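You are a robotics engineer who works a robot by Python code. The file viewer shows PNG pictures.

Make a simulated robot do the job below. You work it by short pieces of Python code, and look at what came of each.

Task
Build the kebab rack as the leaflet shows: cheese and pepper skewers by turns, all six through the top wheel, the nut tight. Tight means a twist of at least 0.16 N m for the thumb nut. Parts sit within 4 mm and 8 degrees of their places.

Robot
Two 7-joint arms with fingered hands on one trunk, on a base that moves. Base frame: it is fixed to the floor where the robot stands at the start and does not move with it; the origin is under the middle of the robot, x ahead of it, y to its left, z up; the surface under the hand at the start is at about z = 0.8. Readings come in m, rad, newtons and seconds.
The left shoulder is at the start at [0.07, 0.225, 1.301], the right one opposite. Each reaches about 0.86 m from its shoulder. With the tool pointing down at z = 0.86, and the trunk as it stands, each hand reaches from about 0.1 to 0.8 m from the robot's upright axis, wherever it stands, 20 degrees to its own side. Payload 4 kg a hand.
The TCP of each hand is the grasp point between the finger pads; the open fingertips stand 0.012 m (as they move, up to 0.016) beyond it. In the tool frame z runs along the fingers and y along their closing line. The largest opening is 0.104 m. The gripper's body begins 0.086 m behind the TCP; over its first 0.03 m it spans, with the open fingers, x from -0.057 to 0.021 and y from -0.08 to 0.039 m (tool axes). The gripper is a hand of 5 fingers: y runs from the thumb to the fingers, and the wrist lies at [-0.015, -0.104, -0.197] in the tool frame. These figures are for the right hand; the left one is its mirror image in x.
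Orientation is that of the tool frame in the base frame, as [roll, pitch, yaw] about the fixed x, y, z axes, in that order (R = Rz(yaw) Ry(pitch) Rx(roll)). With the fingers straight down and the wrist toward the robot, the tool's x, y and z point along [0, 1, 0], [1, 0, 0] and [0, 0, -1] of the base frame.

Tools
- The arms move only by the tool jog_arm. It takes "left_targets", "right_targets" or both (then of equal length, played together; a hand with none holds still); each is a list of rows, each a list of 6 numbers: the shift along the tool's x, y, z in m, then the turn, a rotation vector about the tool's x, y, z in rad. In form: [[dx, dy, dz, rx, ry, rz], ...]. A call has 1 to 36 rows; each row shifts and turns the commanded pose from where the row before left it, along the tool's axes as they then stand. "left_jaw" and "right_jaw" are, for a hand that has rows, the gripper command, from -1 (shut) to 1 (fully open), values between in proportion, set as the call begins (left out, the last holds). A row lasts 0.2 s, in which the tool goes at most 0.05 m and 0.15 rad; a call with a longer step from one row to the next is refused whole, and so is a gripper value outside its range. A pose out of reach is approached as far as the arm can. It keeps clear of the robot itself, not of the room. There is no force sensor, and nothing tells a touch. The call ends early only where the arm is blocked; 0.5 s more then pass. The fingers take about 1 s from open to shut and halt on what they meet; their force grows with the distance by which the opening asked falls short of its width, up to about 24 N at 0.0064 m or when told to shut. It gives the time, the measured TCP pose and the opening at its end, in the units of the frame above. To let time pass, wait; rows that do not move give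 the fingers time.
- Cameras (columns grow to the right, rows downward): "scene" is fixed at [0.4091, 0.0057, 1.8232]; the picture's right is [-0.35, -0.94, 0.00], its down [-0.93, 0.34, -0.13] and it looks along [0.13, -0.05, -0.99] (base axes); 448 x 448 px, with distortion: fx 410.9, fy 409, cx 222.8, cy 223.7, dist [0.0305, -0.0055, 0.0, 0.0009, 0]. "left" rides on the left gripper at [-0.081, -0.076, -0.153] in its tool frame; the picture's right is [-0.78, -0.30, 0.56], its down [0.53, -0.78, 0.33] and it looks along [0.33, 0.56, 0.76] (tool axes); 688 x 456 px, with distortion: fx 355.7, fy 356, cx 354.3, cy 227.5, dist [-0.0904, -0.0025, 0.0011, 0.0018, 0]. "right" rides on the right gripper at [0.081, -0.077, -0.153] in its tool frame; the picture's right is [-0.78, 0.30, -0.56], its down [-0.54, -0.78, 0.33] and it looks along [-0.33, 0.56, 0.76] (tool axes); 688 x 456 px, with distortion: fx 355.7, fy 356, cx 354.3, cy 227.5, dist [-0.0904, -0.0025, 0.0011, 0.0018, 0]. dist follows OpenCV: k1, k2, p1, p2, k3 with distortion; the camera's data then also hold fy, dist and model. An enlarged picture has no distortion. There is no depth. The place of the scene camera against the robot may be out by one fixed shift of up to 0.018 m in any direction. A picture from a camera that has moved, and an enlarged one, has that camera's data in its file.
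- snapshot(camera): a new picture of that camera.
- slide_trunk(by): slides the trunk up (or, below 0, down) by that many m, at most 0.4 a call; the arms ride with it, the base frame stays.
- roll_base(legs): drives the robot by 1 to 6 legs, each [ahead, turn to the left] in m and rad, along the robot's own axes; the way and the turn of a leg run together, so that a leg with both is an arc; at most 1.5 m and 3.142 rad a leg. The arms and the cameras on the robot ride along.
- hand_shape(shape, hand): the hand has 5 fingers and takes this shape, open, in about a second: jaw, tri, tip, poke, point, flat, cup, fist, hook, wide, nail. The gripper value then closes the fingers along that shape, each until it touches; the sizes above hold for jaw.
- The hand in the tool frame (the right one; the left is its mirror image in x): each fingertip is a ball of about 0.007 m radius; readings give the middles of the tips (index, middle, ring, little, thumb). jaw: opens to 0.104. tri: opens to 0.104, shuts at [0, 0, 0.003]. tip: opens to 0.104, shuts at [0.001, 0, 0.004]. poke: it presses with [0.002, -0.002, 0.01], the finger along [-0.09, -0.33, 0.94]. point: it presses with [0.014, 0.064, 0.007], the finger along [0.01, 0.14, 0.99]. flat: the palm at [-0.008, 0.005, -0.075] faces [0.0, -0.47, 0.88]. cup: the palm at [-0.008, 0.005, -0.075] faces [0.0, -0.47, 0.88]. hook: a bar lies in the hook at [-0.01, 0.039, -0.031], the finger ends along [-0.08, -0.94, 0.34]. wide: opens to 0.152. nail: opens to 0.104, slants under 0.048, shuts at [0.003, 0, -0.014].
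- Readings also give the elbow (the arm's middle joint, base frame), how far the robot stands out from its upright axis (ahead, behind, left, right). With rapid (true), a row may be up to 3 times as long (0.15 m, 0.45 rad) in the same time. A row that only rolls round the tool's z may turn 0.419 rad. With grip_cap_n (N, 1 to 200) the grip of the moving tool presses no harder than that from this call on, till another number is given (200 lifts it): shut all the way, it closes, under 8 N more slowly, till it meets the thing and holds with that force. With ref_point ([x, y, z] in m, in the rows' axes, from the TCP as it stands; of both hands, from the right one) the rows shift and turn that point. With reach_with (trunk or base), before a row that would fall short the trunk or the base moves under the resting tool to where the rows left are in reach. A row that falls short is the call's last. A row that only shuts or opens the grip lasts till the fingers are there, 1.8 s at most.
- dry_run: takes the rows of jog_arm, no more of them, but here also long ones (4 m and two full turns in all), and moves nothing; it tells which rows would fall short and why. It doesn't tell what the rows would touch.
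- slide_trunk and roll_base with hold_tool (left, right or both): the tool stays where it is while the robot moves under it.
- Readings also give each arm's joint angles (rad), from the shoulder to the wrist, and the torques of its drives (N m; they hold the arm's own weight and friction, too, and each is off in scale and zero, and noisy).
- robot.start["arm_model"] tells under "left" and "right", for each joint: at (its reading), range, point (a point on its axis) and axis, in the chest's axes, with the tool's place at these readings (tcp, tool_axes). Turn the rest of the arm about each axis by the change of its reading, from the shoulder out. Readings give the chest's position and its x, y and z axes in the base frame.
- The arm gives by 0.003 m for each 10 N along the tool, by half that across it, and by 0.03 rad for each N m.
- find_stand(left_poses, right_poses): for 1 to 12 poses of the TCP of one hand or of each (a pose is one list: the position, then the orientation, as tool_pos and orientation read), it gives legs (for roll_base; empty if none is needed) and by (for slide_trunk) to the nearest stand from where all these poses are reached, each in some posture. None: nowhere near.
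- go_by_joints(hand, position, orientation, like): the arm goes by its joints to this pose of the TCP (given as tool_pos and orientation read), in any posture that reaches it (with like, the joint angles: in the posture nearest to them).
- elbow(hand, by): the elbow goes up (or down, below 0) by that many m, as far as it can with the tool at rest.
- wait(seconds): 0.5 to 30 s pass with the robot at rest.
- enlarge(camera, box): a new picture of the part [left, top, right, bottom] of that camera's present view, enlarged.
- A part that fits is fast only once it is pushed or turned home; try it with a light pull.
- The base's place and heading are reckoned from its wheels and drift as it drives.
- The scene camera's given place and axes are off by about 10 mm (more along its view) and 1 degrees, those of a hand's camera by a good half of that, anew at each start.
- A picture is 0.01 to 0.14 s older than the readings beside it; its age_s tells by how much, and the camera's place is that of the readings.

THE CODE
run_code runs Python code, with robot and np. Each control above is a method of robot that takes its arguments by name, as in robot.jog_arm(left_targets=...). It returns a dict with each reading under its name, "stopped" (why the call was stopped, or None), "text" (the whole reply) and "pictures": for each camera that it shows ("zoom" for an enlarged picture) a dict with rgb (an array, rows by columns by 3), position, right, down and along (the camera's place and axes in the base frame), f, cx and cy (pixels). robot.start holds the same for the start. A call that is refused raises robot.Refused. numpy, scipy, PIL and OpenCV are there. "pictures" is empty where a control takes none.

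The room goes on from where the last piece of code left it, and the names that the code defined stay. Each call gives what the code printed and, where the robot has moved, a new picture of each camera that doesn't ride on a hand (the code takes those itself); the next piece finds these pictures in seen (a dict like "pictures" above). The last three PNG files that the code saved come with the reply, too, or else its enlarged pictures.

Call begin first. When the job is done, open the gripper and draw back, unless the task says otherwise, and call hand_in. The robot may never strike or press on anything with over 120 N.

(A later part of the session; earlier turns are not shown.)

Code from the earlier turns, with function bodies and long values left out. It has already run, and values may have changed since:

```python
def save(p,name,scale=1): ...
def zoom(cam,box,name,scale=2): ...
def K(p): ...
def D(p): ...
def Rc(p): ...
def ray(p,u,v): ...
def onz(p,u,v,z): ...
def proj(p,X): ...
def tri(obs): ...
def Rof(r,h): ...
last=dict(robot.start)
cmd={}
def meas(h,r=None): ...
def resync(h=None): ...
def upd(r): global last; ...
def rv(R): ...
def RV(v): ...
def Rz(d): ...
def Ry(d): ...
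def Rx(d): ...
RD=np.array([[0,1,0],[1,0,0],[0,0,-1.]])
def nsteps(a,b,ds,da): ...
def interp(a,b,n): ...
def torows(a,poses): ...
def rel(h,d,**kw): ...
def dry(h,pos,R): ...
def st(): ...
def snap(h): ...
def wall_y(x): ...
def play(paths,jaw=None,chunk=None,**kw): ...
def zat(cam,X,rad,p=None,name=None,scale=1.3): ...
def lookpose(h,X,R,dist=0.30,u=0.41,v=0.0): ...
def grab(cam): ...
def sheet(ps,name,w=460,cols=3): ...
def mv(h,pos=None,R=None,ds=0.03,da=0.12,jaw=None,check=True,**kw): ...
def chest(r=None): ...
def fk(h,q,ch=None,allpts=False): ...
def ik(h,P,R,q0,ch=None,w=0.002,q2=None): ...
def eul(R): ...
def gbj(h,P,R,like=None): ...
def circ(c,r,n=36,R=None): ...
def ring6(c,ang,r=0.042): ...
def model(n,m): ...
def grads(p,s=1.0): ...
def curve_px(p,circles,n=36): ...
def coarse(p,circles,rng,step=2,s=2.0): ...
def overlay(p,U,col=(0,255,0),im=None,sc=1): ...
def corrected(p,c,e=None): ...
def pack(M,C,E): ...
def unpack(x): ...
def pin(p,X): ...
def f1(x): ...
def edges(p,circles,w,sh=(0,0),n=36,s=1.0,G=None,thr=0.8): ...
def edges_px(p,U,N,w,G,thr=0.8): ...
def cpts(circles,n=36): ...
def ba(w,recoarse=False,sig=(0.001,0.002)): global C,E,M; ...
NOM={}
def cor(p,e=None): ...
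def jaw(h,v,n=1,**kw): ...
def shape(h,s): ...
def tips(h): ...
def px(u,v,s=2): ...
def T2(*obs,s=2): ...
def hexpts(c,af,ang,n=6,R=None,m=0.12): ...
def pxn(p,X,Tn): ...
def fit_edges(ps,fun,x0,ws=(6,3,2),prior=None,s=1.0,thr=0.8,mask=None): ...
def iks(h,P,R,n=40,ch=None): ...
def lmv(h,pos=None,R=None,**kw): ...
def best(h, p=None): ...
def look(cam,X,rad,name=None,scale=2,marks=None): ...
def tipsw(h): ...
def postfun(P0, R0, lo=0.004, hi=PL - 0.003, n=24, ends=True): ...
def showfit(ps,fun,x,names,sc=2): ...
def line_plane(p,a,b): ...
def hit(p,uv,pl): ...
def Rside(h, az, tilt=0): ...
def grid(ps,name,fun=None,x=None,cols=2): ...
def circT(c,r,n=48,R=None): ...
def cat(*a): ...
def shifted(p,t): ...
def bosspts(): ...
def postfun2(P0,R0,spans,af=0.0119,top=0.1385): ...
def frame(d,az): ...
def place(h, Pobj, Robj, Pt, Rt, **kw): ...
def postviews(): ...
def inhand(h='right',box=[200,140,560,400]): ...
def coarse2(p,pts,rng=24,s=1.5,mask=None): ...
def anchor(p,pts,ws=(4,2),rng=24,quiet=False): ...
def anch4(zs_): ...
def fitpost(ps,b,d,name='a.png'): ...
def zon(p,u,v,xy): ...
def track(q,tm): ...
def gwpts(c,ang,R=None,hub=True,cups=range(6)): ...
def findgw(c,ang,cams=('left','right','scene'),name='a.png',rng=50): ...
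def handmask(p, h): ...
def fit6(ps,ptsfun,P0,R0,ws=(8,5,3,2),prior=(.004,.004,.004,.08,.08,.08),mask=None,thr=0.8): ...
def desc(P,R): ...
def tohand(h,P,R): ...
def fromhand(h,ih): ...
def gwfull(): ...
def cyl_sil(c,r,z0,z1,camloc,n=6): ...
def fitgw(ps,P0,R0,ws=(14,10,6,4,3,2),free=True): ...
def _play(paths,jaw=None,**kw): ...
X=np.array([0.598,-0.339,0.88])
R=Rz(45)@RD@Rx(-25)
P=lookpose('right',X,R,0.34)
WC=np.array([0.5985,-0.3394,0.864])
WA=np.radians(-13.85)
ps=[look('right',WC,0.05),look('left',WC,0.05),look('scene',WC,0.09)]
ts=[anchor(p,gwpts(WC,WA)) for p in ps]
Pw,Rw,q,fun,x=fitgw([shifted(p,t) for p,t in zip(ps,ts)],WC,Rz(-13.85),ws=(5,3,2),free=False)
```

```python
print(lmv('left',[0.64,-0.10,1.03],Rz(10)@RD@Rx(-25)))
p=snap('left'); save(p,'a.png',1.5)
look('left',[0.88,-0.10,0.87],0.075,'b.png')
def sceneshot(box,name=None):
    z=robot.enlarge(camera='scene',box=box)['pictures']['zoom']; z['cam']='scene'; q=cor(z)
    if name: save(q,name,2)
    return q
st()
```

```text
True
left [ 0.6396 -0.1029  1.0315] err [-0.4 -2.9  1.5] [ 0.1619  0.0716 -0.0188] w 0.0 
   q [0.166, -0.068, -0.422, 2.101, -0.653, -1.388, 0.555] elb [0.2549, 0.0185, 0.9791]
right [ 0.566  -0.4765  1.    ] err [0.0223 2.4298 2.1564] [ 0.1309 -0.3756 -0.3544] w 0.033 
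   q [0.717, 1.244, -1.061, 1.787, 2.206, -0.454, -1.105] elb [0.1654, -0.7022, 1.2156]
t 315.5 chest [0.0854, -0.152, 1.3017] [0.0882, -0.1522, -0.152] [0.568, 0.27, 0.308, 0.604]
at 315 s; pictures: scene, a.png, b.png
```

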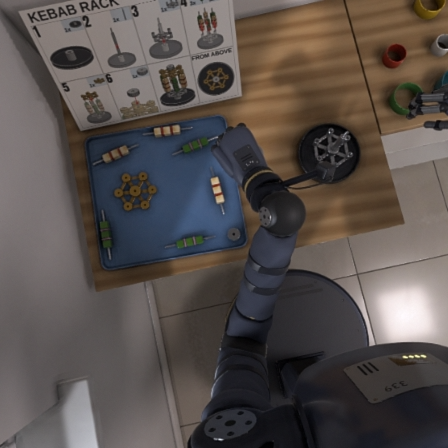

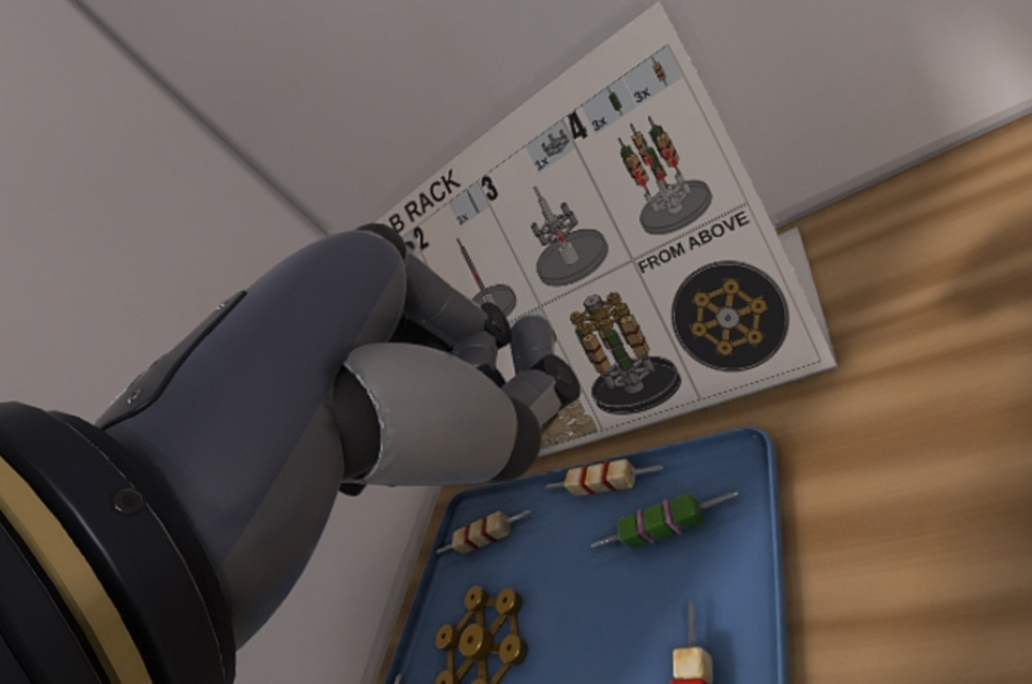

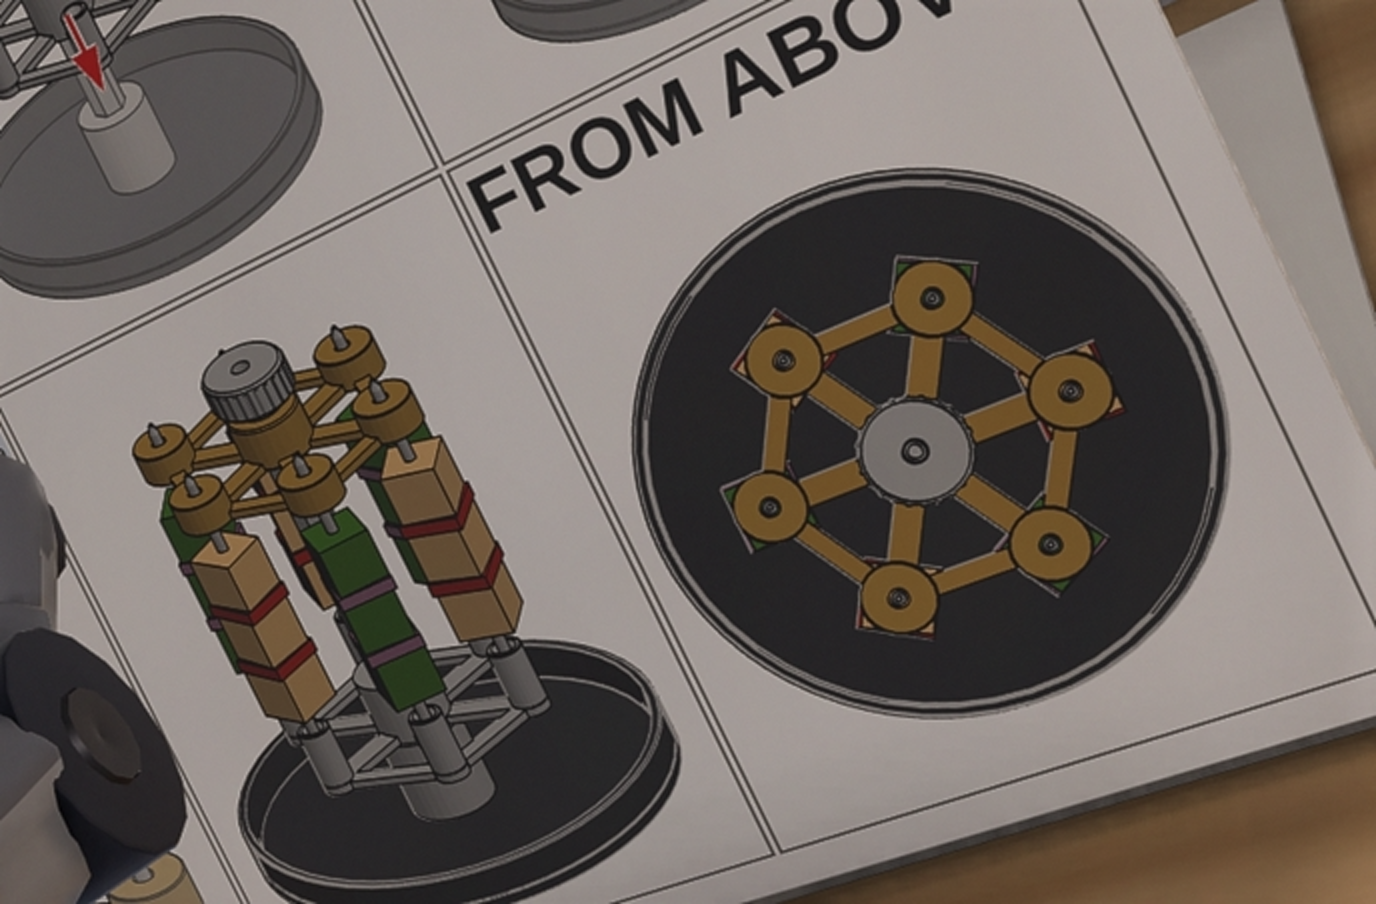

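```python
SK0=dict(c1=(0.78,0.155),c2=(0.79,0.02),g1=(0.735,-0.035),c3=(0.605,-0.05),g2=(0.51,0.058),g3=(0.595,0.245))
SS={n:look('scene',[*xy,0.814],0.085) for n,xy in SK0.items()}
grid(list(SS.values()),'a.png',cols=3)
zl=look('left',[0.76,-0.01,0.814],0.06,'b.png')
```

```text
at 315 s; pictures: a.png, b.png
```

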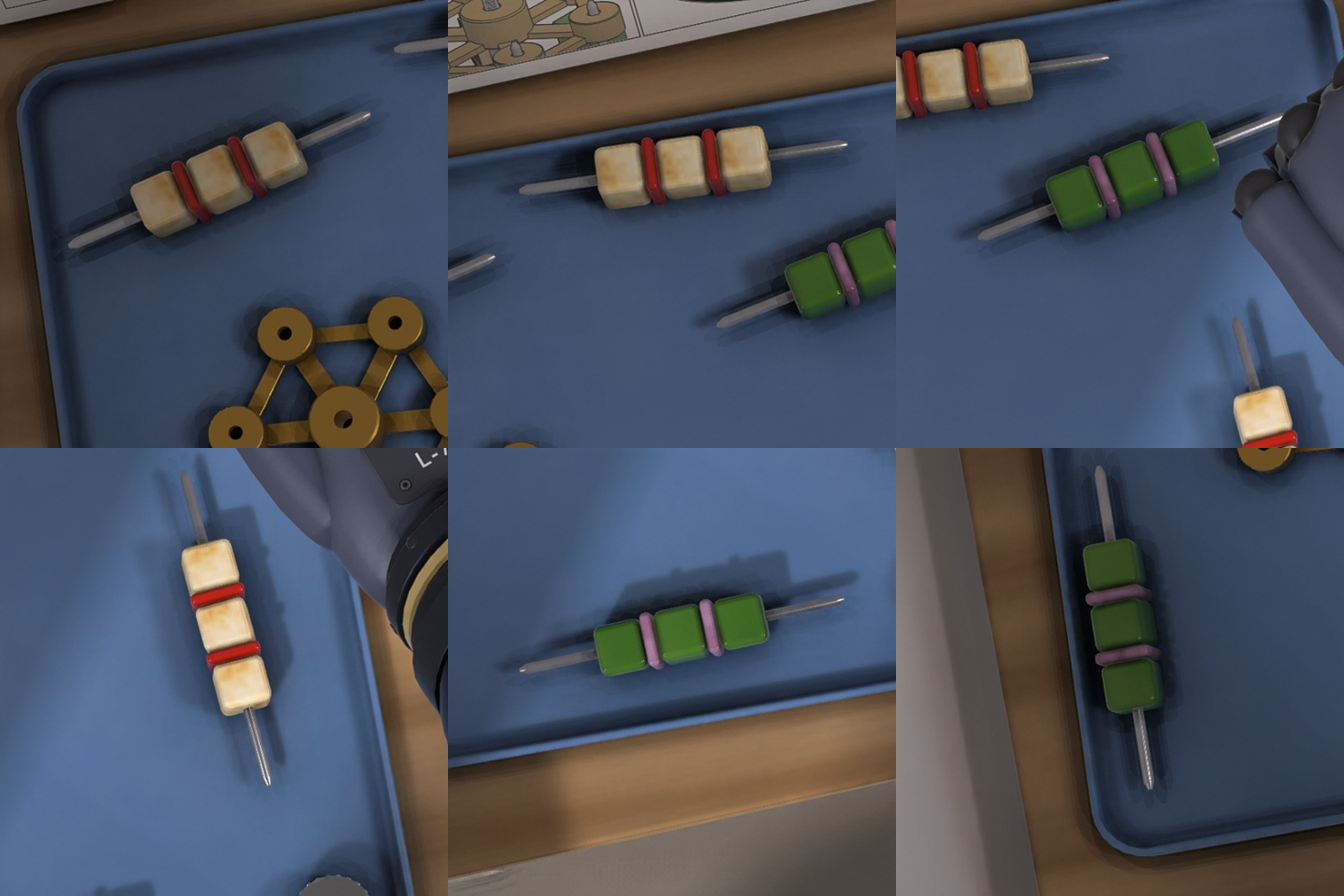

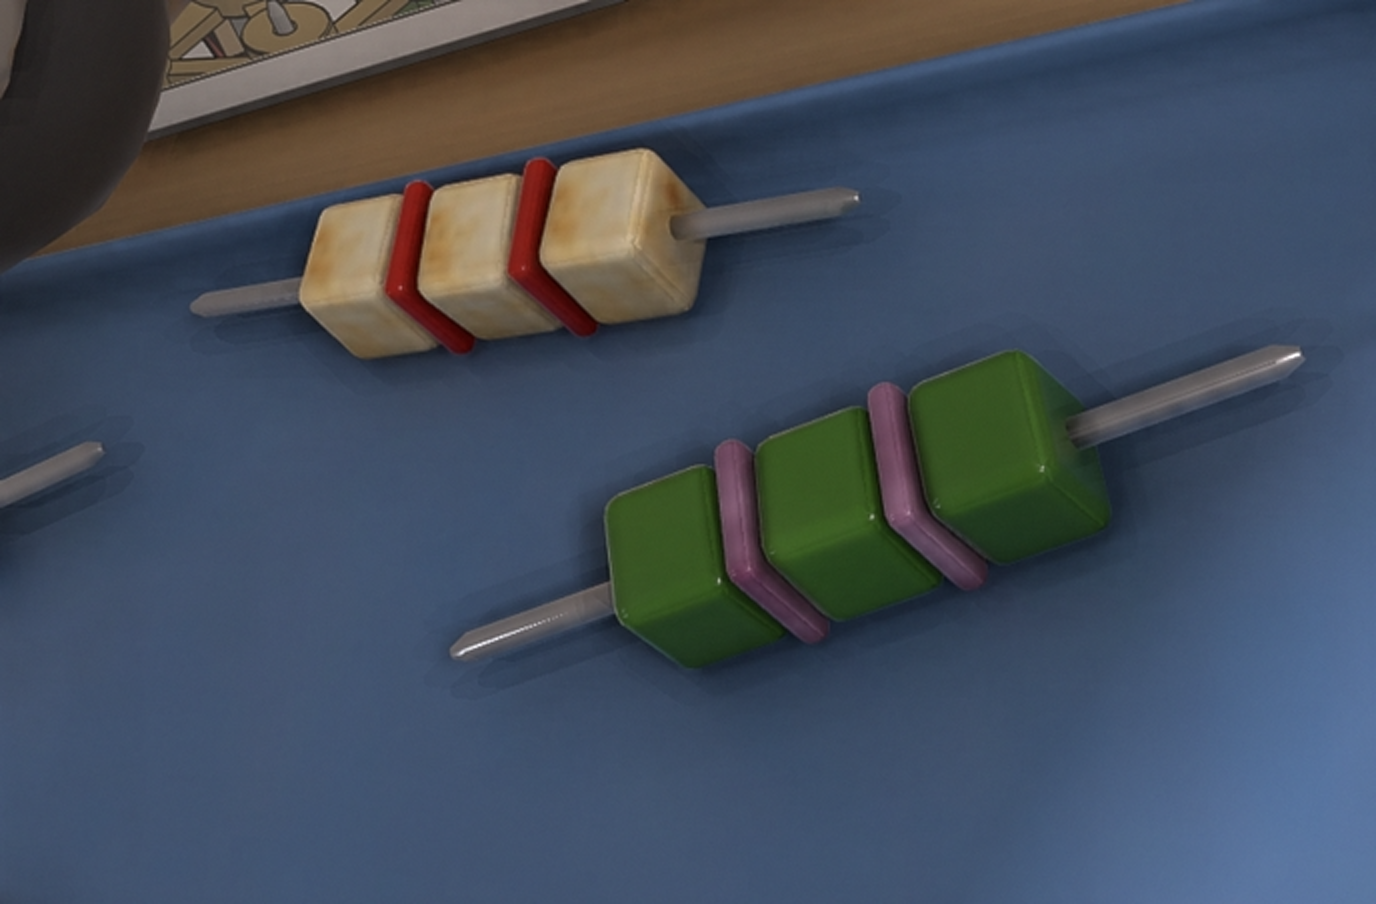

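```python
clk=dict(c1=((68,247),(370,114)),c2=((519-448,190),(847-448,144)),g1=((978-896,238),None),c3=((184,472-448),(268,785-448)),g2=((519-448,670-448),(844-448,599-448)),g3=((1099-896,465-448),(1149-896,790-448)))
print(T2((SS['c2'],519-448,190),(zl,191/2,308/2),s=1),T2((SS['c2'],847-448,144),(zl,859/2,199/2),s=1),T2((SS['g1'],978-896,238),(zl,450/2,653/2),s=1))
ZS=0.8145; SKP={}
for n,(a,b) in clk.items():
    A_=onz(SS[n],*a,ZS); B_=onz(SS[n],*b,ZS) if b else onz(zl,1304/2,355/2,ZS)
    SKP[n]=(A_,B_); d=B_-A_; print(n,(A_+B_)/2,round(np.linalg.norm(d),4),round(np.degrees(np.arctan2(d[1],d[0])),1))
for n,uv in (('c2',(680-448,124)),('c2',(600-448,138)),('g3',(1068-896,620-448)),('g2',(680-448,722-448)),('c1',(220,42)),('c1',(36,190))):
    X=onz(SS[n],*uv,0.8145); A_,B_=SKP[n]; d=(B_-A_)/np.linalg.norm(B_-A_); print(n,X,np.cross(d,X-A_)[2])
# cube measures on g1
for uv in ((607,505),(715,466),(757,450),(865,408),(912,390),(1018,350),(1045,472),(625,622)):
    X=onz(zl,*px(*uv),ZS+0.0095); A_,B_=SKP['g1']; d=(B_-A_)/np.linalg.norm(B_-A_); c=(A_+B_)/2; print(((X-c)@d*1000).round(1),(np.cross(d,X-c)[2]*1000).round(1))
```

```text
(array([0.8036, 0.0797, 0.8168]), array([0.58, 0.58])) (array([ 0.778 , -0.0423,  0.8167]), array([0.54, 0.54])) (array([0.7286, 0.0266, 0.8171]), array([0.33, 0.33]))
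c1 [0.7789 0.159  0.8145] 0.1253 -85.5
c2 [0.7922 0.0185 0.8145] 0.125 -101.9
g1 [ 0.7323 -0.0353  0.8145] 0.1238 -87.7
c3 [ 0.6056 -0.0486  0.8145] 0.1244 175.0
g2 [0.5076 0.0573 0.8145] 0.1253 -97.6
g3 [0.5945 0.2441 0.8145] 0.1257 170.8
c2 [0.8086 0.0141 0.8145] 0.016903405134489444
c2 [0.8138 0.0443 0.8145] 0.01581723996312194
g3 [0.604  0.2633 0.8145] -0.020484157718874917
g2 [0.4768 0.0688 0.8145] -0.03211616540475295
c1 [0.8308 0.1418 0.8145] 0.05044258049684443
c1 [0.7994 0.2262 0.8145] 0.025819797620919537
-31.3 7.1
-14.4 7.0
-7.9 7.1
8.2 7.4
15.1 7.5
30.2 7.7
30.5 -9.8
-29.8 -10.4
at 315 s; pictures: none, as the robot has not moved
```

```python
print([onz(SS['g3'],*uv,0.80) for uv in ((962-896,0),(1040-896,447))])
z=sceneshot([130,285,205,360],'a.png')
print('leaflet foot',[onz(SS['c2'],*uv,0.80) for uv in ((0,92),(400,2))])
ZS=0.815
def pickpose(h,n,ydir,tilt=20):
    A_,B_=SKP[n]; c=(A_+B_)/2; c[2]=ZS; d=B_-A_; a=np.degrees(np.arctan2(d[1],d[0]))
    yaz=min((a+90+180*k for k in range(-2,3)),key=lambda v:abs(v-ydir))
    R=Rside(h,yaz+(90 if h=='right' else -90),90+0)  if False else Rz(yaz)@RD@Ry(tilt if h=='right' else -tilt)
    return c+[0,0,0.001]-R@np.array([0,0,0.0033]),R
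def cup(k): return WC+0.042*np.array([np.cos(WA+k*np.pi/3),np.sin(WA+k*np.pi/3),0])
def chk(h,P,R,q0):
    out=[]
    for q2 in (0.15,0.45,0.8):
        q,e=ik(h,P,R,q0,q2=q2); pts=fk(h,q,None,True)[2]; out.append('e%.3f q%s el%s'%(e,q.round(1),pts[3].round(2)))
    print('  wrist',pts[5].round(3),'cam',(P+R@NOM[h][0]).round(3)); [print('    ',o) for o in out]
for h,n,yd in (('right','c3',85),('left','g1',0),('left','g2',0),('left','c1',0),('left','c2',0),('left','g3',80)):
    P,R=pickpose(h,n,yd); print(h,n,P,R[:,0].round(2)); chk(h,P,R,[0.5,0.3,-0.3,1.6,0,-1.2,0])
for h,k,az in (('right',5,106),('left',0,-104),('left',4,-44),('left',1,-134),('left',3,-104),('left',2,-74)):
    R=Rside(h,az,20); P=cup(k)+[0,0,0.04]; print(h,k,az); chk(h,P,R,[0.5,0.4,-0.5,1.6,0,-0.5,1.5])
```

```text
[array([0.6849, 0.2855, 0.8   ]), array([0.5107, 0.3092, 0.8   ])]
leaflet foot [array([0.8574, 0.0942, 0.8   ]), array([ 0.8383, -0.0624,  0.8   ])]
right c3 [ 0.6067 -0.0487  0.8191] [-0.94  0.08  0.34]
  wrist [ 0.626 -0.196  1.017] cam [ 0.575 -0.123  0.99 ]
     e0.036 q[ 1.  -0.2 -1.6  0.5  2.  -1.  -1.1] el[ 0.4  -0.34  1.14]
     e0.044 q[ 1.  -0.1 -1.6  0.6  2.  -1.  -1. ] el[ 0.41 -0.36  1.13]
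     e0.054 q[ 1.  -0.1 -1.6  0.8  1.9 -0.9 -1. ] el[ 0.4  -0.38  1.13]
left g1 [ 0.7322 -0.0341  0.8191] [-0.04  0.94 -0.34]
  wrist [0.623 0.045 1.   ] cam [ 0.657 -0.06   0.991]
     e0.000 q[ 0.3  0.1 -0.1  1.3  0.3 -0.9  0.3] el[0.32 0.09 1.  ]
     e0.000 q[ 0.4  0.4 -0.5  1.3  0.5 -0.8  0.7] el[0.34 0.17 1.03]
     e0.002 q[ 0.9  0.7 -1.5  1.3  0.6 -0.5  1.5] el[0.43 0.23 1.15]
left g2 [0.5078 0.0584 0.8191] [ 0.12  0.93 -0.34]
  wrist [0.415 0.153 0.999] cam [0.429 0.046 0.991]
     e0.000 q[-0.3  0.2  0.3  2.   0.7 -1.1 -0.2] el[0.11 0.13 0.99]
     e0.000 q[-0.4  0.4  0.1  2.   0.7 -0.9  0.1] el[0.11 0.22 1.02]
     e0.000 q[-0.4  0.8 -0.2  2.   0.6 -0.6  0.5] el[0.15 0.3  1.08]
left c1 [0.7788 0.1601 0.8191] [-0.07  0.94 -0.34]
  wrist [0.668 0.233 0.999] cam [0.704 0.131 0.991]
     e0.000 q[ 0.6  0.2  0.7  0.9  0.3 -1.  -0.5] el[0.4  0.09 1.05]
     e0.000 q[ 0.5  0.4  0.   0.9  0.8 -0.9 -0.1] el[0.37 0.18 1.05]
     e0.000 q[ 0.7  0.8 -0.9  0.9  1.4 -0.5  0.2] el[0.38 0.26 1.12]
left c2 [0.7924 0.0196 0.8191] [ 0.19  0.92 -0.34]
  wrist [0.7   0.122 1.002] cam [0.713 0.013 0.991]
     e0.000 q[ 0.6  0.2  0.2  0.8  0.6 -1.  -0.4] el[0.4  0.08 1.05]
     e0.000 q[ 0.7  0.4 -0.5  0.8  1.1 -0.7 -0.1] el[0.41 0.16 1.08]
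     e0.007 q[ 1.   0.7 -1.5  0.9  1.8 -0.4 -0. ] el[0.45 0.21 1.16]
left g3 [0.5934 0.2443 0.8191] [-0.93  0.15 -0.34]
  wrist [0.496 0.154 0.999] cam [0.604 0.165 0.991]
     e0.000 q[-0.1  0.1  0.3  1.7 -0.4 -1.2  1.5] el[0.19 0.12 0.98]
     e0.000 q[-0.1  0.4  0.   1.7 -0.2 -1.3  1.8] el[0.19 0.21 1.  ]
     e0.000 q[-0.1  0.8 -0.3  1.7 -0.  -1.4  2.2] el[0.22 0.29 1.07]
right 5 106
  wrist [ 0.557 -0.591  0.961] cam [ 0.568 -0.511  1.033]
     e0.013 q[ 1.2  0.4 -2.5  0.7  0.9  1.2  2. ] el[ 0.38 -0.56  1.19]
     e0.002 q[ 1.3  0.5 -2.5  0.9  0.9  1.1  2. ] el[ 0.38 -0.57  1.2 ]
     e0.006 q[ 0.9  0.7 -1.6  0.9 -0.1  1.   2.4] el[ 0.3  -0.61  1.14]
left 0 -104
  wrist [ 0.576 -0.128  0.966] cam [ 0.593 -0.218  1.032]
     e0.000 q[ 0.5  0.1 -0.8  1.1  1.6 -0.4  0.1] el[0.36 0.07 1.02]
     e0.006 q[ 0.8  0.3 -1.3  1.2  2.8 -0.1 -0.7] el[0.42 0.11 1.07]
     e0.015 q[ 0.9  0.4 -1.6  1.2  1.1  0.1  1.3] el[0.44 0.12 1.1 ]
left 4 -44
  wrist [ 0.364 -0.277  0.967] cam [ 0.432 -0.344  1.032]
     e0.008 q[ 0.5 -0.  -1.4  1.3 -0.8 -1.4  3. ] el[0.33 0.   1.01]
     e0.019 q[ 0.5 -0.  -1.5  1.4 -0.8 -1.4  3. ] el[0.34 0.02 1.01]
     e0.030 q[ 0.5  0.  -1.5  1.4 -0.8 -1.4  3. ] el[0.35 0.03 1.02]
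left 1 -134
  wrist [ 0.662 -0.085  0.972] cam [ 0.653 -0.172  1.032]
     e0.001 q[ 0.9  0.1 -1.2  0.6  2.5 -1.  -0.6] el[0.45 0.05 1.1 ]
     e0.013 q[ 1.   0.2 -1.5  0.8  2.8 -0.8 -0.6] el[0.46 0.08 1.12]
     e0.026 q[ 1.   0.3 -1.6  0.9  2.8 -0.8 -0.6] el[0.46 0.1  1.12]
left 3 -104
  wrist [ 0.499 -0.112  0.966] cam [ 0.512 -0.198  1.032]
     e0.000 q[ 0.2  0.2 -0.6  1.5  1.2 -0.5  0.3] el[0.27 0.09 0.98]
     e0.001 q[ 0.6  0.4 -1.3  1.5 -0.2 -0.1  2.2] el[0.38 0.15 1.05]
     e0.011 q[ 0.7  0.5 -1.4  1.5 -0.8 -0.1  3. ] el[0.4  0.16 1.07]
left 2 -74
  wrist [ 0.435 -0.133  0.964] cam [ 0.481 -0.208  1.032]
     e0.000 q[ 0.1  0.1 -0.7  1.6 -0.6 -0.4  2.1] el[0.23 0.09 0.98]
     e0.001 q[ 0.6  0.4 -1.5  1.6 -0.8 -0.8  3. ] el[0.38 0.15 1.05]
     e0.012 q[ 0.6  0.5 -1.5  1.7 -0.7 -0.8  3. ] el[0.38 0.16 1.05]
at 315 s; pictures: a.png
```

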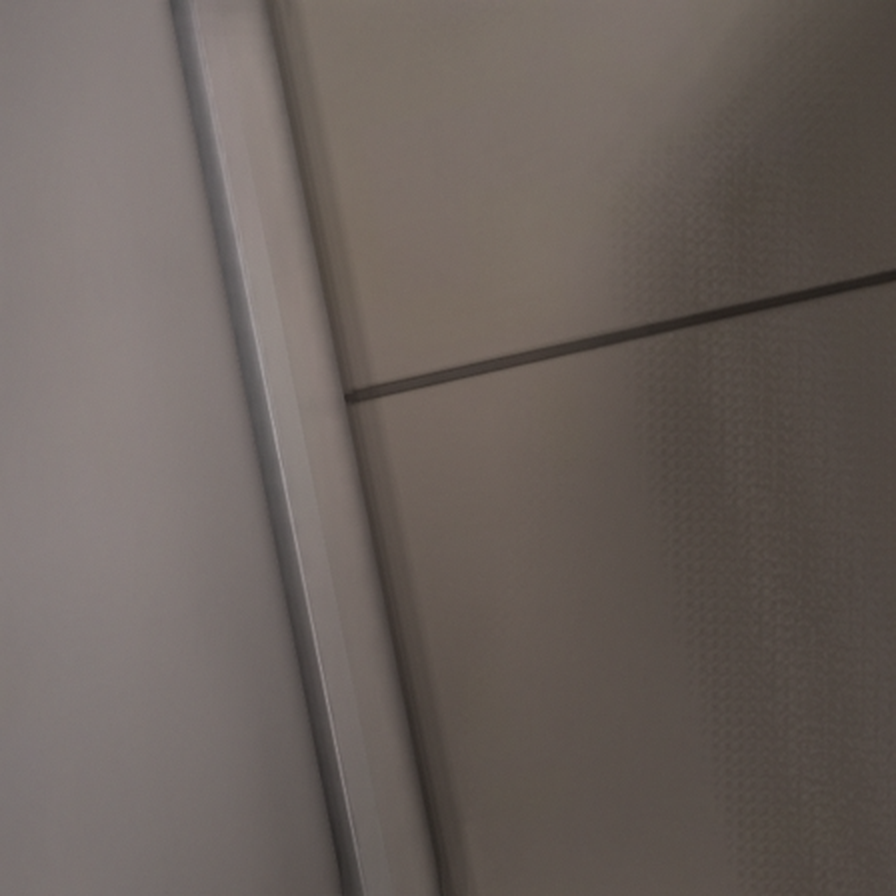

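```python
def pickpose(h,n,ydir,tilt=20,dz=0.001):
    A_,B_=SKP[n]; c=(A_+B_)/2; c[2]=ZS; d=B_-A_; a=np.degrees(np.arctan2(d[1],d[0]))
    yaz=min((a+90+180*k for k in range(-2,3)),key=lambda v:abs(v-ydir))
    R=Rz(yaz)@RD@Ry(-tilt if h=='right' else tilt)
    return c+[0,0,dz]-R@np.array([0,0,0.0033]),R
SL=0.0622
def pinpts(tip,d,cam,L=0.024,r=0.00205):
    v=cam-tip; n=np.cross(d,v); n/=np.linalg.norm(n); X=[];Tn=[]
    for s_ in (-1,1):
        for t in np.arange(0.005,L,0.0012): X.append(tip+d*t+s_*r*n); Tn.append(d)
        for t in (0.001,0.0018,0.0026,0.0034):
            X.append(tip+d*t+s_*n*(0.0008+(r-0.0008)*t/0.004)); tt=d*0.004+s_*n*(r-0.0008); Tn.append(tt/np.linalg.norm(tt))
    w=np.cross(n,d); w*=np.sign(w@v)*(-np.sign(d@v))
    for t in (-0.0003,0,0.0003): X.append(tip+n*t-w*0.0006*(-1)); Tn.append(n)
    return np.array(X),np.array(Tn)
def findtip(p,tip,d,rng=40,L=0.022,angs=(0,)):
    bestv=None; v=tip-p['position']; v/=np.linalg.norm(v)
    for a in angs:
        dd=RV(v*np.radians(a))@d; sh,sc=coarse2(p,pinpts(tip,dd,p['position'],L),rng,1.0)
        if bestv is None or sc>bestv[1]: bestv=(sh,sc,dd)
    sh,sc,dd=bestv; e1=np.cross(v,[0,0,1.]); e1/=np.linalg.norm(e1); e2=np.cross(v,e1)
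    J=np.stack([(proj(p,tip+e*1e-3)-proj(p,tip))[0]/1e-3 for e in (e1,e2)],1); x0=np.linalg.solve(J,sh)
    fun=lambda x,p:pinpts(tip+x[0]*e1+x[1]*e2,RV(v*x[2])@dd,p['position'],L)
    x,q,_=fit_edges([p],fun,[*x0,0],ws=(3,2),prior=[.0005,.0005,.05],thr=0.5)
    return proj(p,tip+x[0]*e1+x[1]*e2)[0],sc,proj(p,fun(x,p)[0])
def tiles(items,name,cols=2):
    grid([dict(rgb=overlay(p,U)) for p,U in items],name,cols=cols)
def refine_tray(n,h,name='a.png'):
    A_,B_=SKP[n]; d=(B_-A_)/np.linalg.norm(B_-A_); out=[];it=[]
    for tip,dd in ((A_,d),(B_,-d)):
        tip=np.array([tip[0],tip[1],ZS]); p=look(h,tip+dd*0.01,0.03 if h!='scene' else 0.09); uv,sc,U=findtip(p,tip,dd,30 if h!='scene' else 16,angs=(-5,0,5)); X=onz(p,*uv,ZS); out.append(X); it.append((p,U)); print((X-tip)*1000,round(sc,2))
    tiles(it,name); print('len',np.linalg.norm(out[1]-out[0])); return out
print(lmv('left',[0.70,0.08,1.07],Rz(-40)@RD@Rx(-10)))
P,R=pickpose('right','c3',85); print(R)
print(mv('right',[0.52,-0.46,1.08],Rz(50)@RD@Rx(-15))); print(mv('right',[0.56,-0.15,1.06],R)); print(mv('right',P+[0,0,0.04],R)); st()
o=refine_tray('c3','right')
```

```text
ELBOW GUARD [0.3525, 0.2414, 1.0796]
elbow lowered [0.3525, 0.2414, 1.0796] -> [0.3738, 0.1459, 1.0414]
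True
[[-0.9361  0.0877  0.3407]
 [ 0.0824  0.9961 -0.03  ]
 [-0.342   0.     -0.9397]]
True
True
True
left [0.6993 0.0779 1.0718] err [-0.7 -2.1  1.8] [ 0.3947  0.1121 -0.3812] w 0.0 
   q [0.522, 0.335, 0.269, 1.773, 0.763, -1.702, -0.546] elb [0.3732, 0.148, 1.0405]
right [ 0.606  -0.0481  0.8595] err [1.5174 0.3536 0.399 ] [ 0.1239 -0.1799 -0.167 ] w 0.033 
   q [0.998, 0.021, -1.585, 1.243, 0.939, -0.649, -0.414] elb [0.3964, -0.4117, 1.1226]
t 325.5 chest [0.0862, -0.1524, 1.3011] [0.0882, -0.1522, -0.152] [0.614, 0.27, 0.455, 0.308]
[3.8064 5.5085 0.    ] 0.67
[-1.7889 -0.8055  0.    ] 4.0
len 0.12962408452258672
at 325 s; pictures: scene, a.png
```

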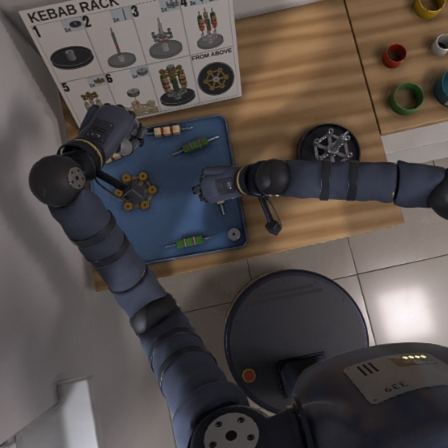

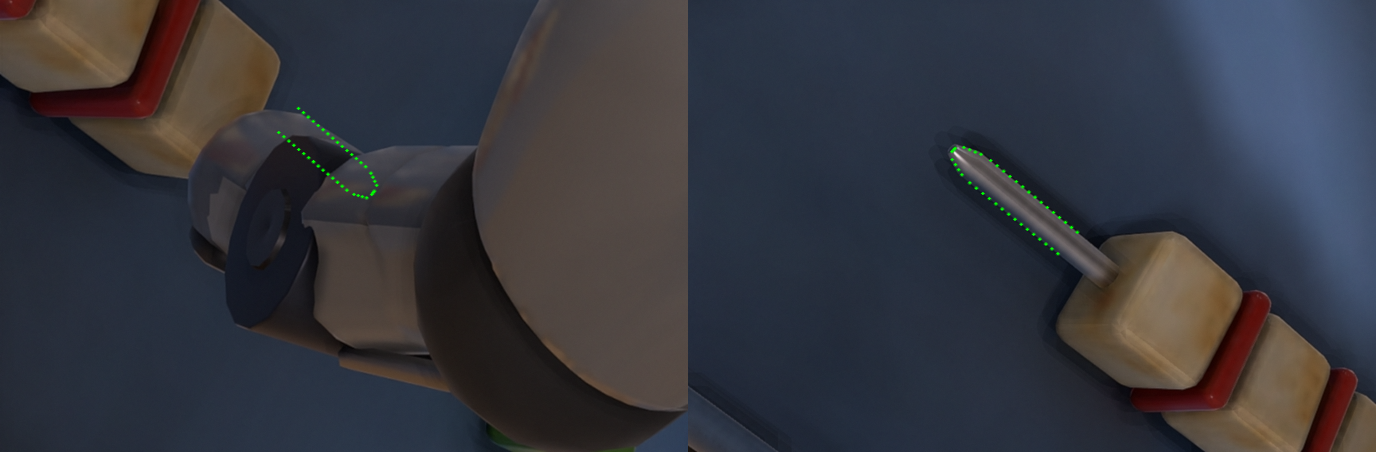

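```python
def play(paths,jaw=None,chunk=None,**kw):
    n=max(len(v) for v in paths.values())
    for h in paths: paths[h]=paths[h]+[paths[h][-1]]*(n-len(paths[h]))
    i=0
    while i<n:
        e=last['left_elbow']; g0=wall_y(e[0])-e[1]
        if chunk: c=chunk
        elif 'left' in paths:
            ps=[cmd['left']]+paths['left']; step=max(np.linalg.norm(ps[-1][0]-ps[-2][0])/0.03,np.linalg.norm(rv(ps[-1][1].T@ps[-2][1]))/0.12,0.15)
            c=int(np.clip((g0-0.10)/0.035/step,2,30))
        else: c=36
        if not _play({h:ps[i:i+c] for h,ps in paths.items()},jaw if i==0 else None,**kw): return False
        i+=c
        e=last['left_elbow']; gap=wall_y(e[0])-e[1]
        if 'left' in paths and gap<0.125 and gap<g0-0.002:
            print('ELBOW GUARD',e); return False
    return True
def grasp(h,P,R,F=10):
    print(lmv(h,P,R,ds=0.01),meas(h)[0]-P,last[h+'_joint torques'])
    jaw(h,-1,grip_cap_n=6); print(last[h+'_width'],tips(h)[[0,1,4]].ravel()*1000)
    jaw(h,-1,n=2,grip_cap_n=F); print(last[h+'_width'],tips(h)[[0,1,4]].ravel()*1000)
    box=[200,170,500,400] if h=='right' else [200,170,500,400]
    a=inhand(h,box)
    rel(h,[0,0,0.008],ds=0.003); rel(h,[0,0,0.025],ds=0.008); upd(robot.wait(seconds=1)); print(last[h+'_width'],tips(h)[[0,1,4]].ravel()*1000)
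    grid([a,inhand(h,box)],'a.png')
grasp('right',P+[-0.0022,-0.0008,0],R)
```

```text
True [0.0015 0.0003 0.002 ] [13.99, -3.83, 5.87, 3.83, -0.13, 0.89, 0.12]
0.0151 [  8.8  13.6   3.9  -8.8  14.    3.6  -0.8 -16.5   2.8]
0.0137 [  9.3  13.8   4.4  -8.8  13.6   3.6  -0.8 -16.5   2.8]
0.0139 [  9.3  13.8   4.4  -9.2  14.    3.8  -0.8 -16.5   2.8]
at 332 s; pictures: scene, a.png
```

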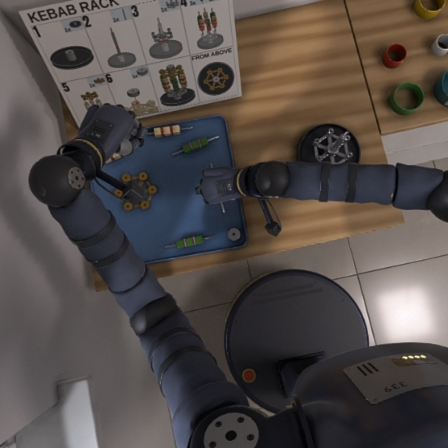

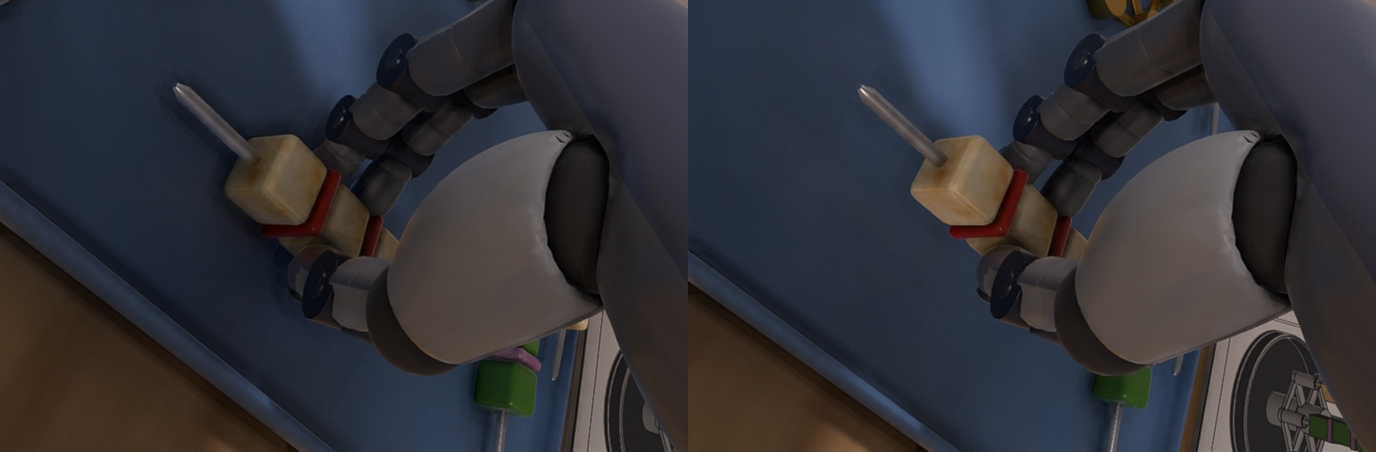

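```python
Rk=Rside('right',16.15,20); K5=cup(5)
IH=(np.array([-0.0005,0,0.0035]),np.array([np.cos(np.radians(20)),0,-np.sin(np.radians(20))]))
def tcpfor(h,k,R,gap): return cup(k)+[0,0,SL+gap]-R@IH[0]
print(mv('right',[0.55,-0.14,1.02],Rside('right',120,50)),mv('right',[0.55,-0.30,1.08],Rside('right',50,25)),mv('right',tcpfor('right',5,Rk,0.14),Rk),last['right_width'])
print(mv('right',tcpfor('right',5,Rk,0.018),Rk,ds=0.015)); 
X=K5+[0,0,0.04]; R=Rz(-98)@RD@Rx(-38); P=lookpose('left',X,R,0.36); print(P)
print(lmv('left',P,R)); st()
look('left',K5+[0,0,0.06],0.09,'a.png'); look('right',K5+[0,0,0.07],0.085,'b.png')
```

```text
True True True 0.015
True
[ 0.7081 -0.2293  1.0009]
True
left [ 0.7085 -0.2292  1.0008] err [ 0.4026  0.1091 -0.1389] [ 0.0926 -0.0129  0.0932] w 0.0 
   q [0.859, 0.096, -0.272, 0.782, 1.567, -1.457, -1.497] elb [0.4509, 0.0483, 1.1005]
right [ 0.6074 -0.3801  0.9492] err [0.2124 0.5098 3.3331] [ 0.272  -0.0585 -0.1738] w 0.0144 
   q [-0.075, 0.209, -0.482, 1.887, -0.911, -0.874, 2.475] elb [0.1058, -0.4429, 0.9748]
t 347.5 chest [0.086, -0.1521, 1.2997] [0.0882, -0.1522, -0.152] [0.689, 0.27, 0.313, 0.352]
at 347 s; pictures: scene, a.png, b.png
```

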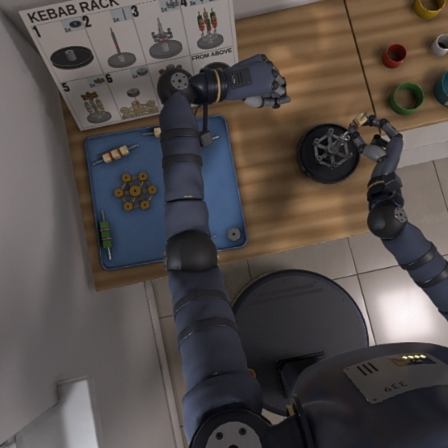

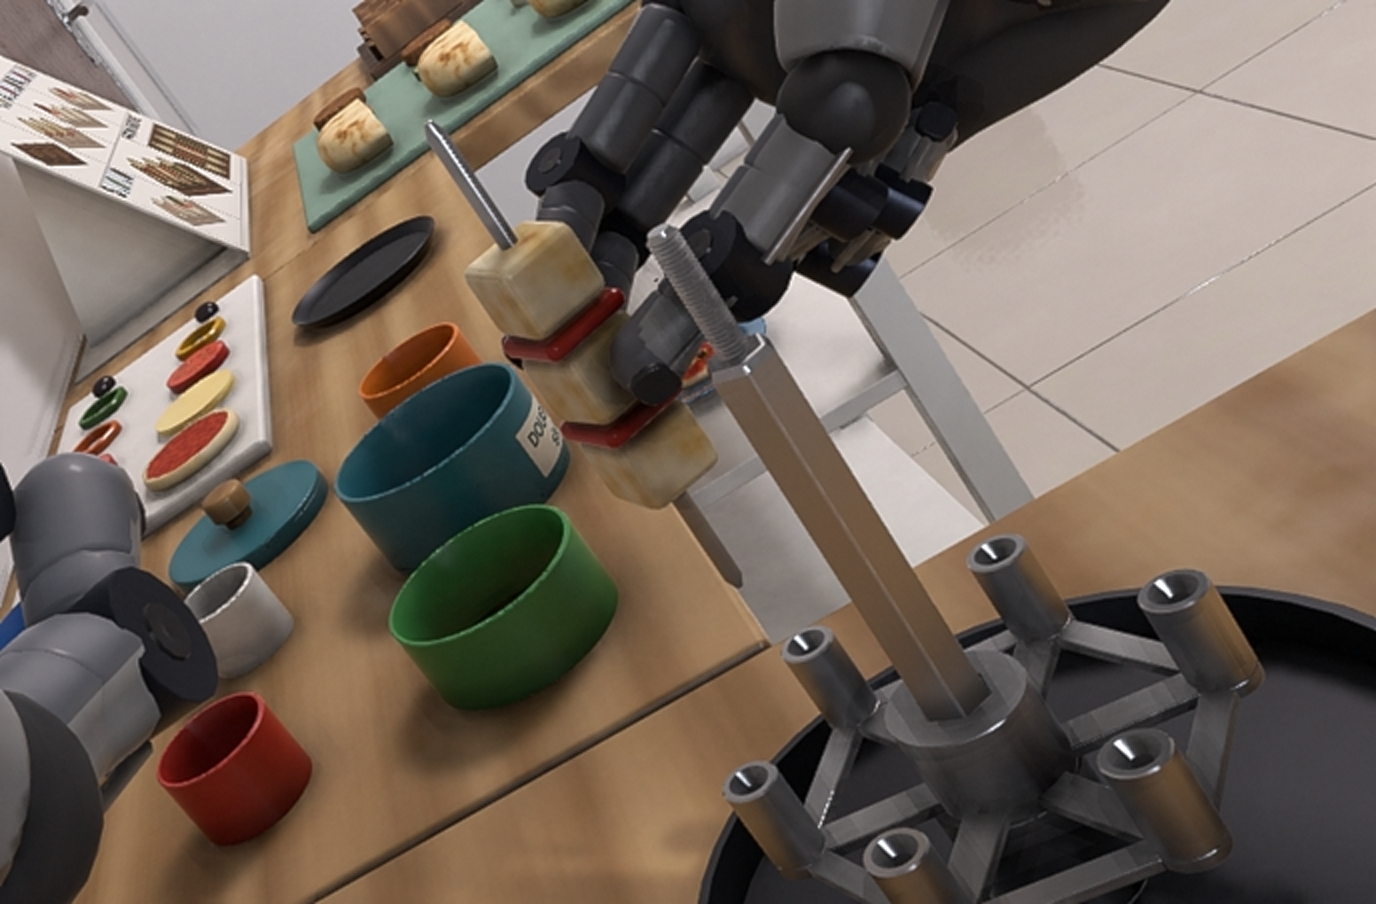

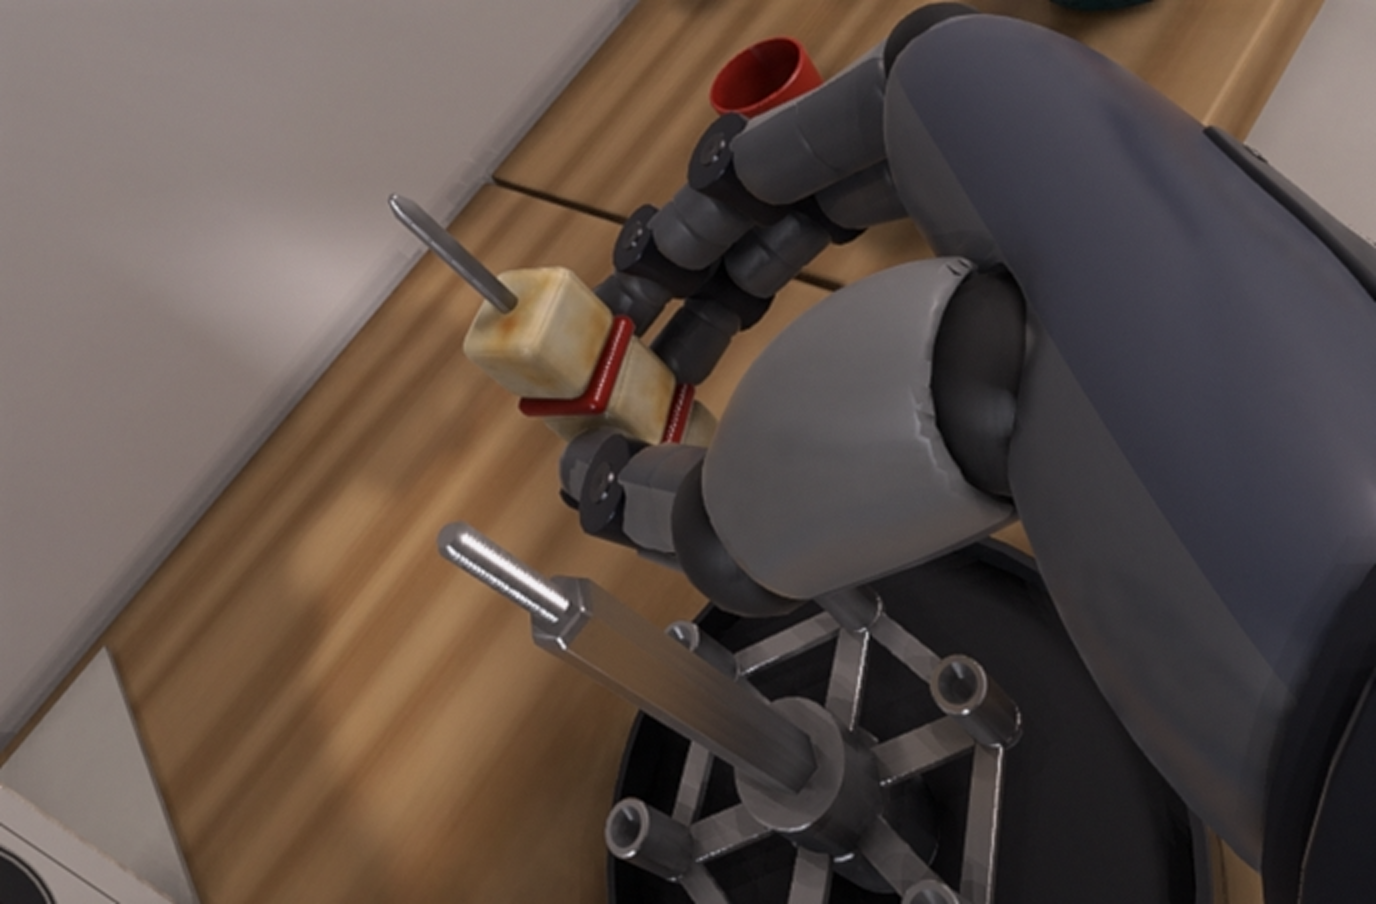

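```python
cmd['right']=(cmd['right'][0]+[0.0003,0.0007,0.0022],cmd['right'][1])
def other(h): return 'left' if h=='right' else 'right'
def anchor_w(h,quiet=False):
    p=look(h,WC,0.05 if h!='scene' else 0.09)
    return anchor(p,cat(gwpts(WC,WA,hub=False),circT(WC-[0,0,0.0019],0.0135,40)),rng=22,quiet=quiet),p
def measure_sk(h,c,d,name='a.png',rng=45,low_own=False,scene=False):
    o=other(h); T={k:anchor_w(k)[0] for k in ([h,o]+(['scene'] if scene else []))}
    d=np.array(d,float)/np.linalg.norm(d); up=c+d*SL; lo=c-d*SL
    V=[(h,1),(o,1),(o,-1)]+([(h,-1)] if low_own else [])+([('scene',-1)] if scene else [])
    ps=[];uv=[];it=[]
    for cam,s_ in V:
        tip=c+s_*d*SL; p=shifted(look(cam,tip-s_*d*0.008,0.03 if cam!='scene' else 0.09),T[cam]); p['end']=s_; ps.append(p)
        u_,sc,U=findtip(p,tip,-s_*d,rng if cam!='scene' else 14,angs=(-6,-3,0,3,6)); uv.append(u_); it.append((p,U)); print(cam,s_,round(sc,2),end=' | ')
    up,res=tri([(ps[0],*uv[0]),(ps[1],*uv[1])]); print('res',np.round(res[0]*1000,2))
    o_,r_=ray(ps[2],*uv[2]); lo=o_+r_*((c-d*SL-o_)@r_)
    d1=(up-lo)/np.linalg.norm(up-lo); c1=up-d1*SL
    def fun(x,p):
        dd=d1+np.array([x[3],x[4],0]); dd/=np.linalg.norm(dd); s_=p['end']
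        return pinpts(c1+x[:3]+s_*dd*SL,-s_*dd,p['position'],0.027 if (s_==1) else 0.022,r=0.00195)
    x,q,_=fit_edges(ps,fun,np.zeros(5),ws=(8,5,3,2),prior=[.003]*3+[.1]*2,thr=0.5)
    dd=d1+np.array([x[3],x[4],0]); dd/=np.linalg.norm(dd); cc=c1+x[:3]
    grid(ps,name,fun,x); print('fit',q,'lean deg',np.degrees(dd[:2]).round(2))
    return cc,dd
cs,ds_=measure_sk('right',K5+[0,0,SL+0.019],[0,0,1]); print('tip-cup',(cs-ds_*SL-K5)*1000)
look('scene',K5+[0,0,0.03],0.085,'b.png')
```

```text
anchor right [ 1.76 -0.23  1.09] 1.78 (132, 0.36802346430765775, 0.8863636363636364)
anchor left [ 0.6  -1.07  1.28] 3.21 (240, 0.43570413464170366, 0.85)
right 1 3.07 | left 1 3.64 | left -1 3.72 | res 0.29
fit (135, 0.2404070203691976, 0.762962962962963) lean deg [-0.95  0.7 ]
tip-cup [ 5.1685  2.0669 23.1675]
at 347 s; pictures: a.png, b.png
```

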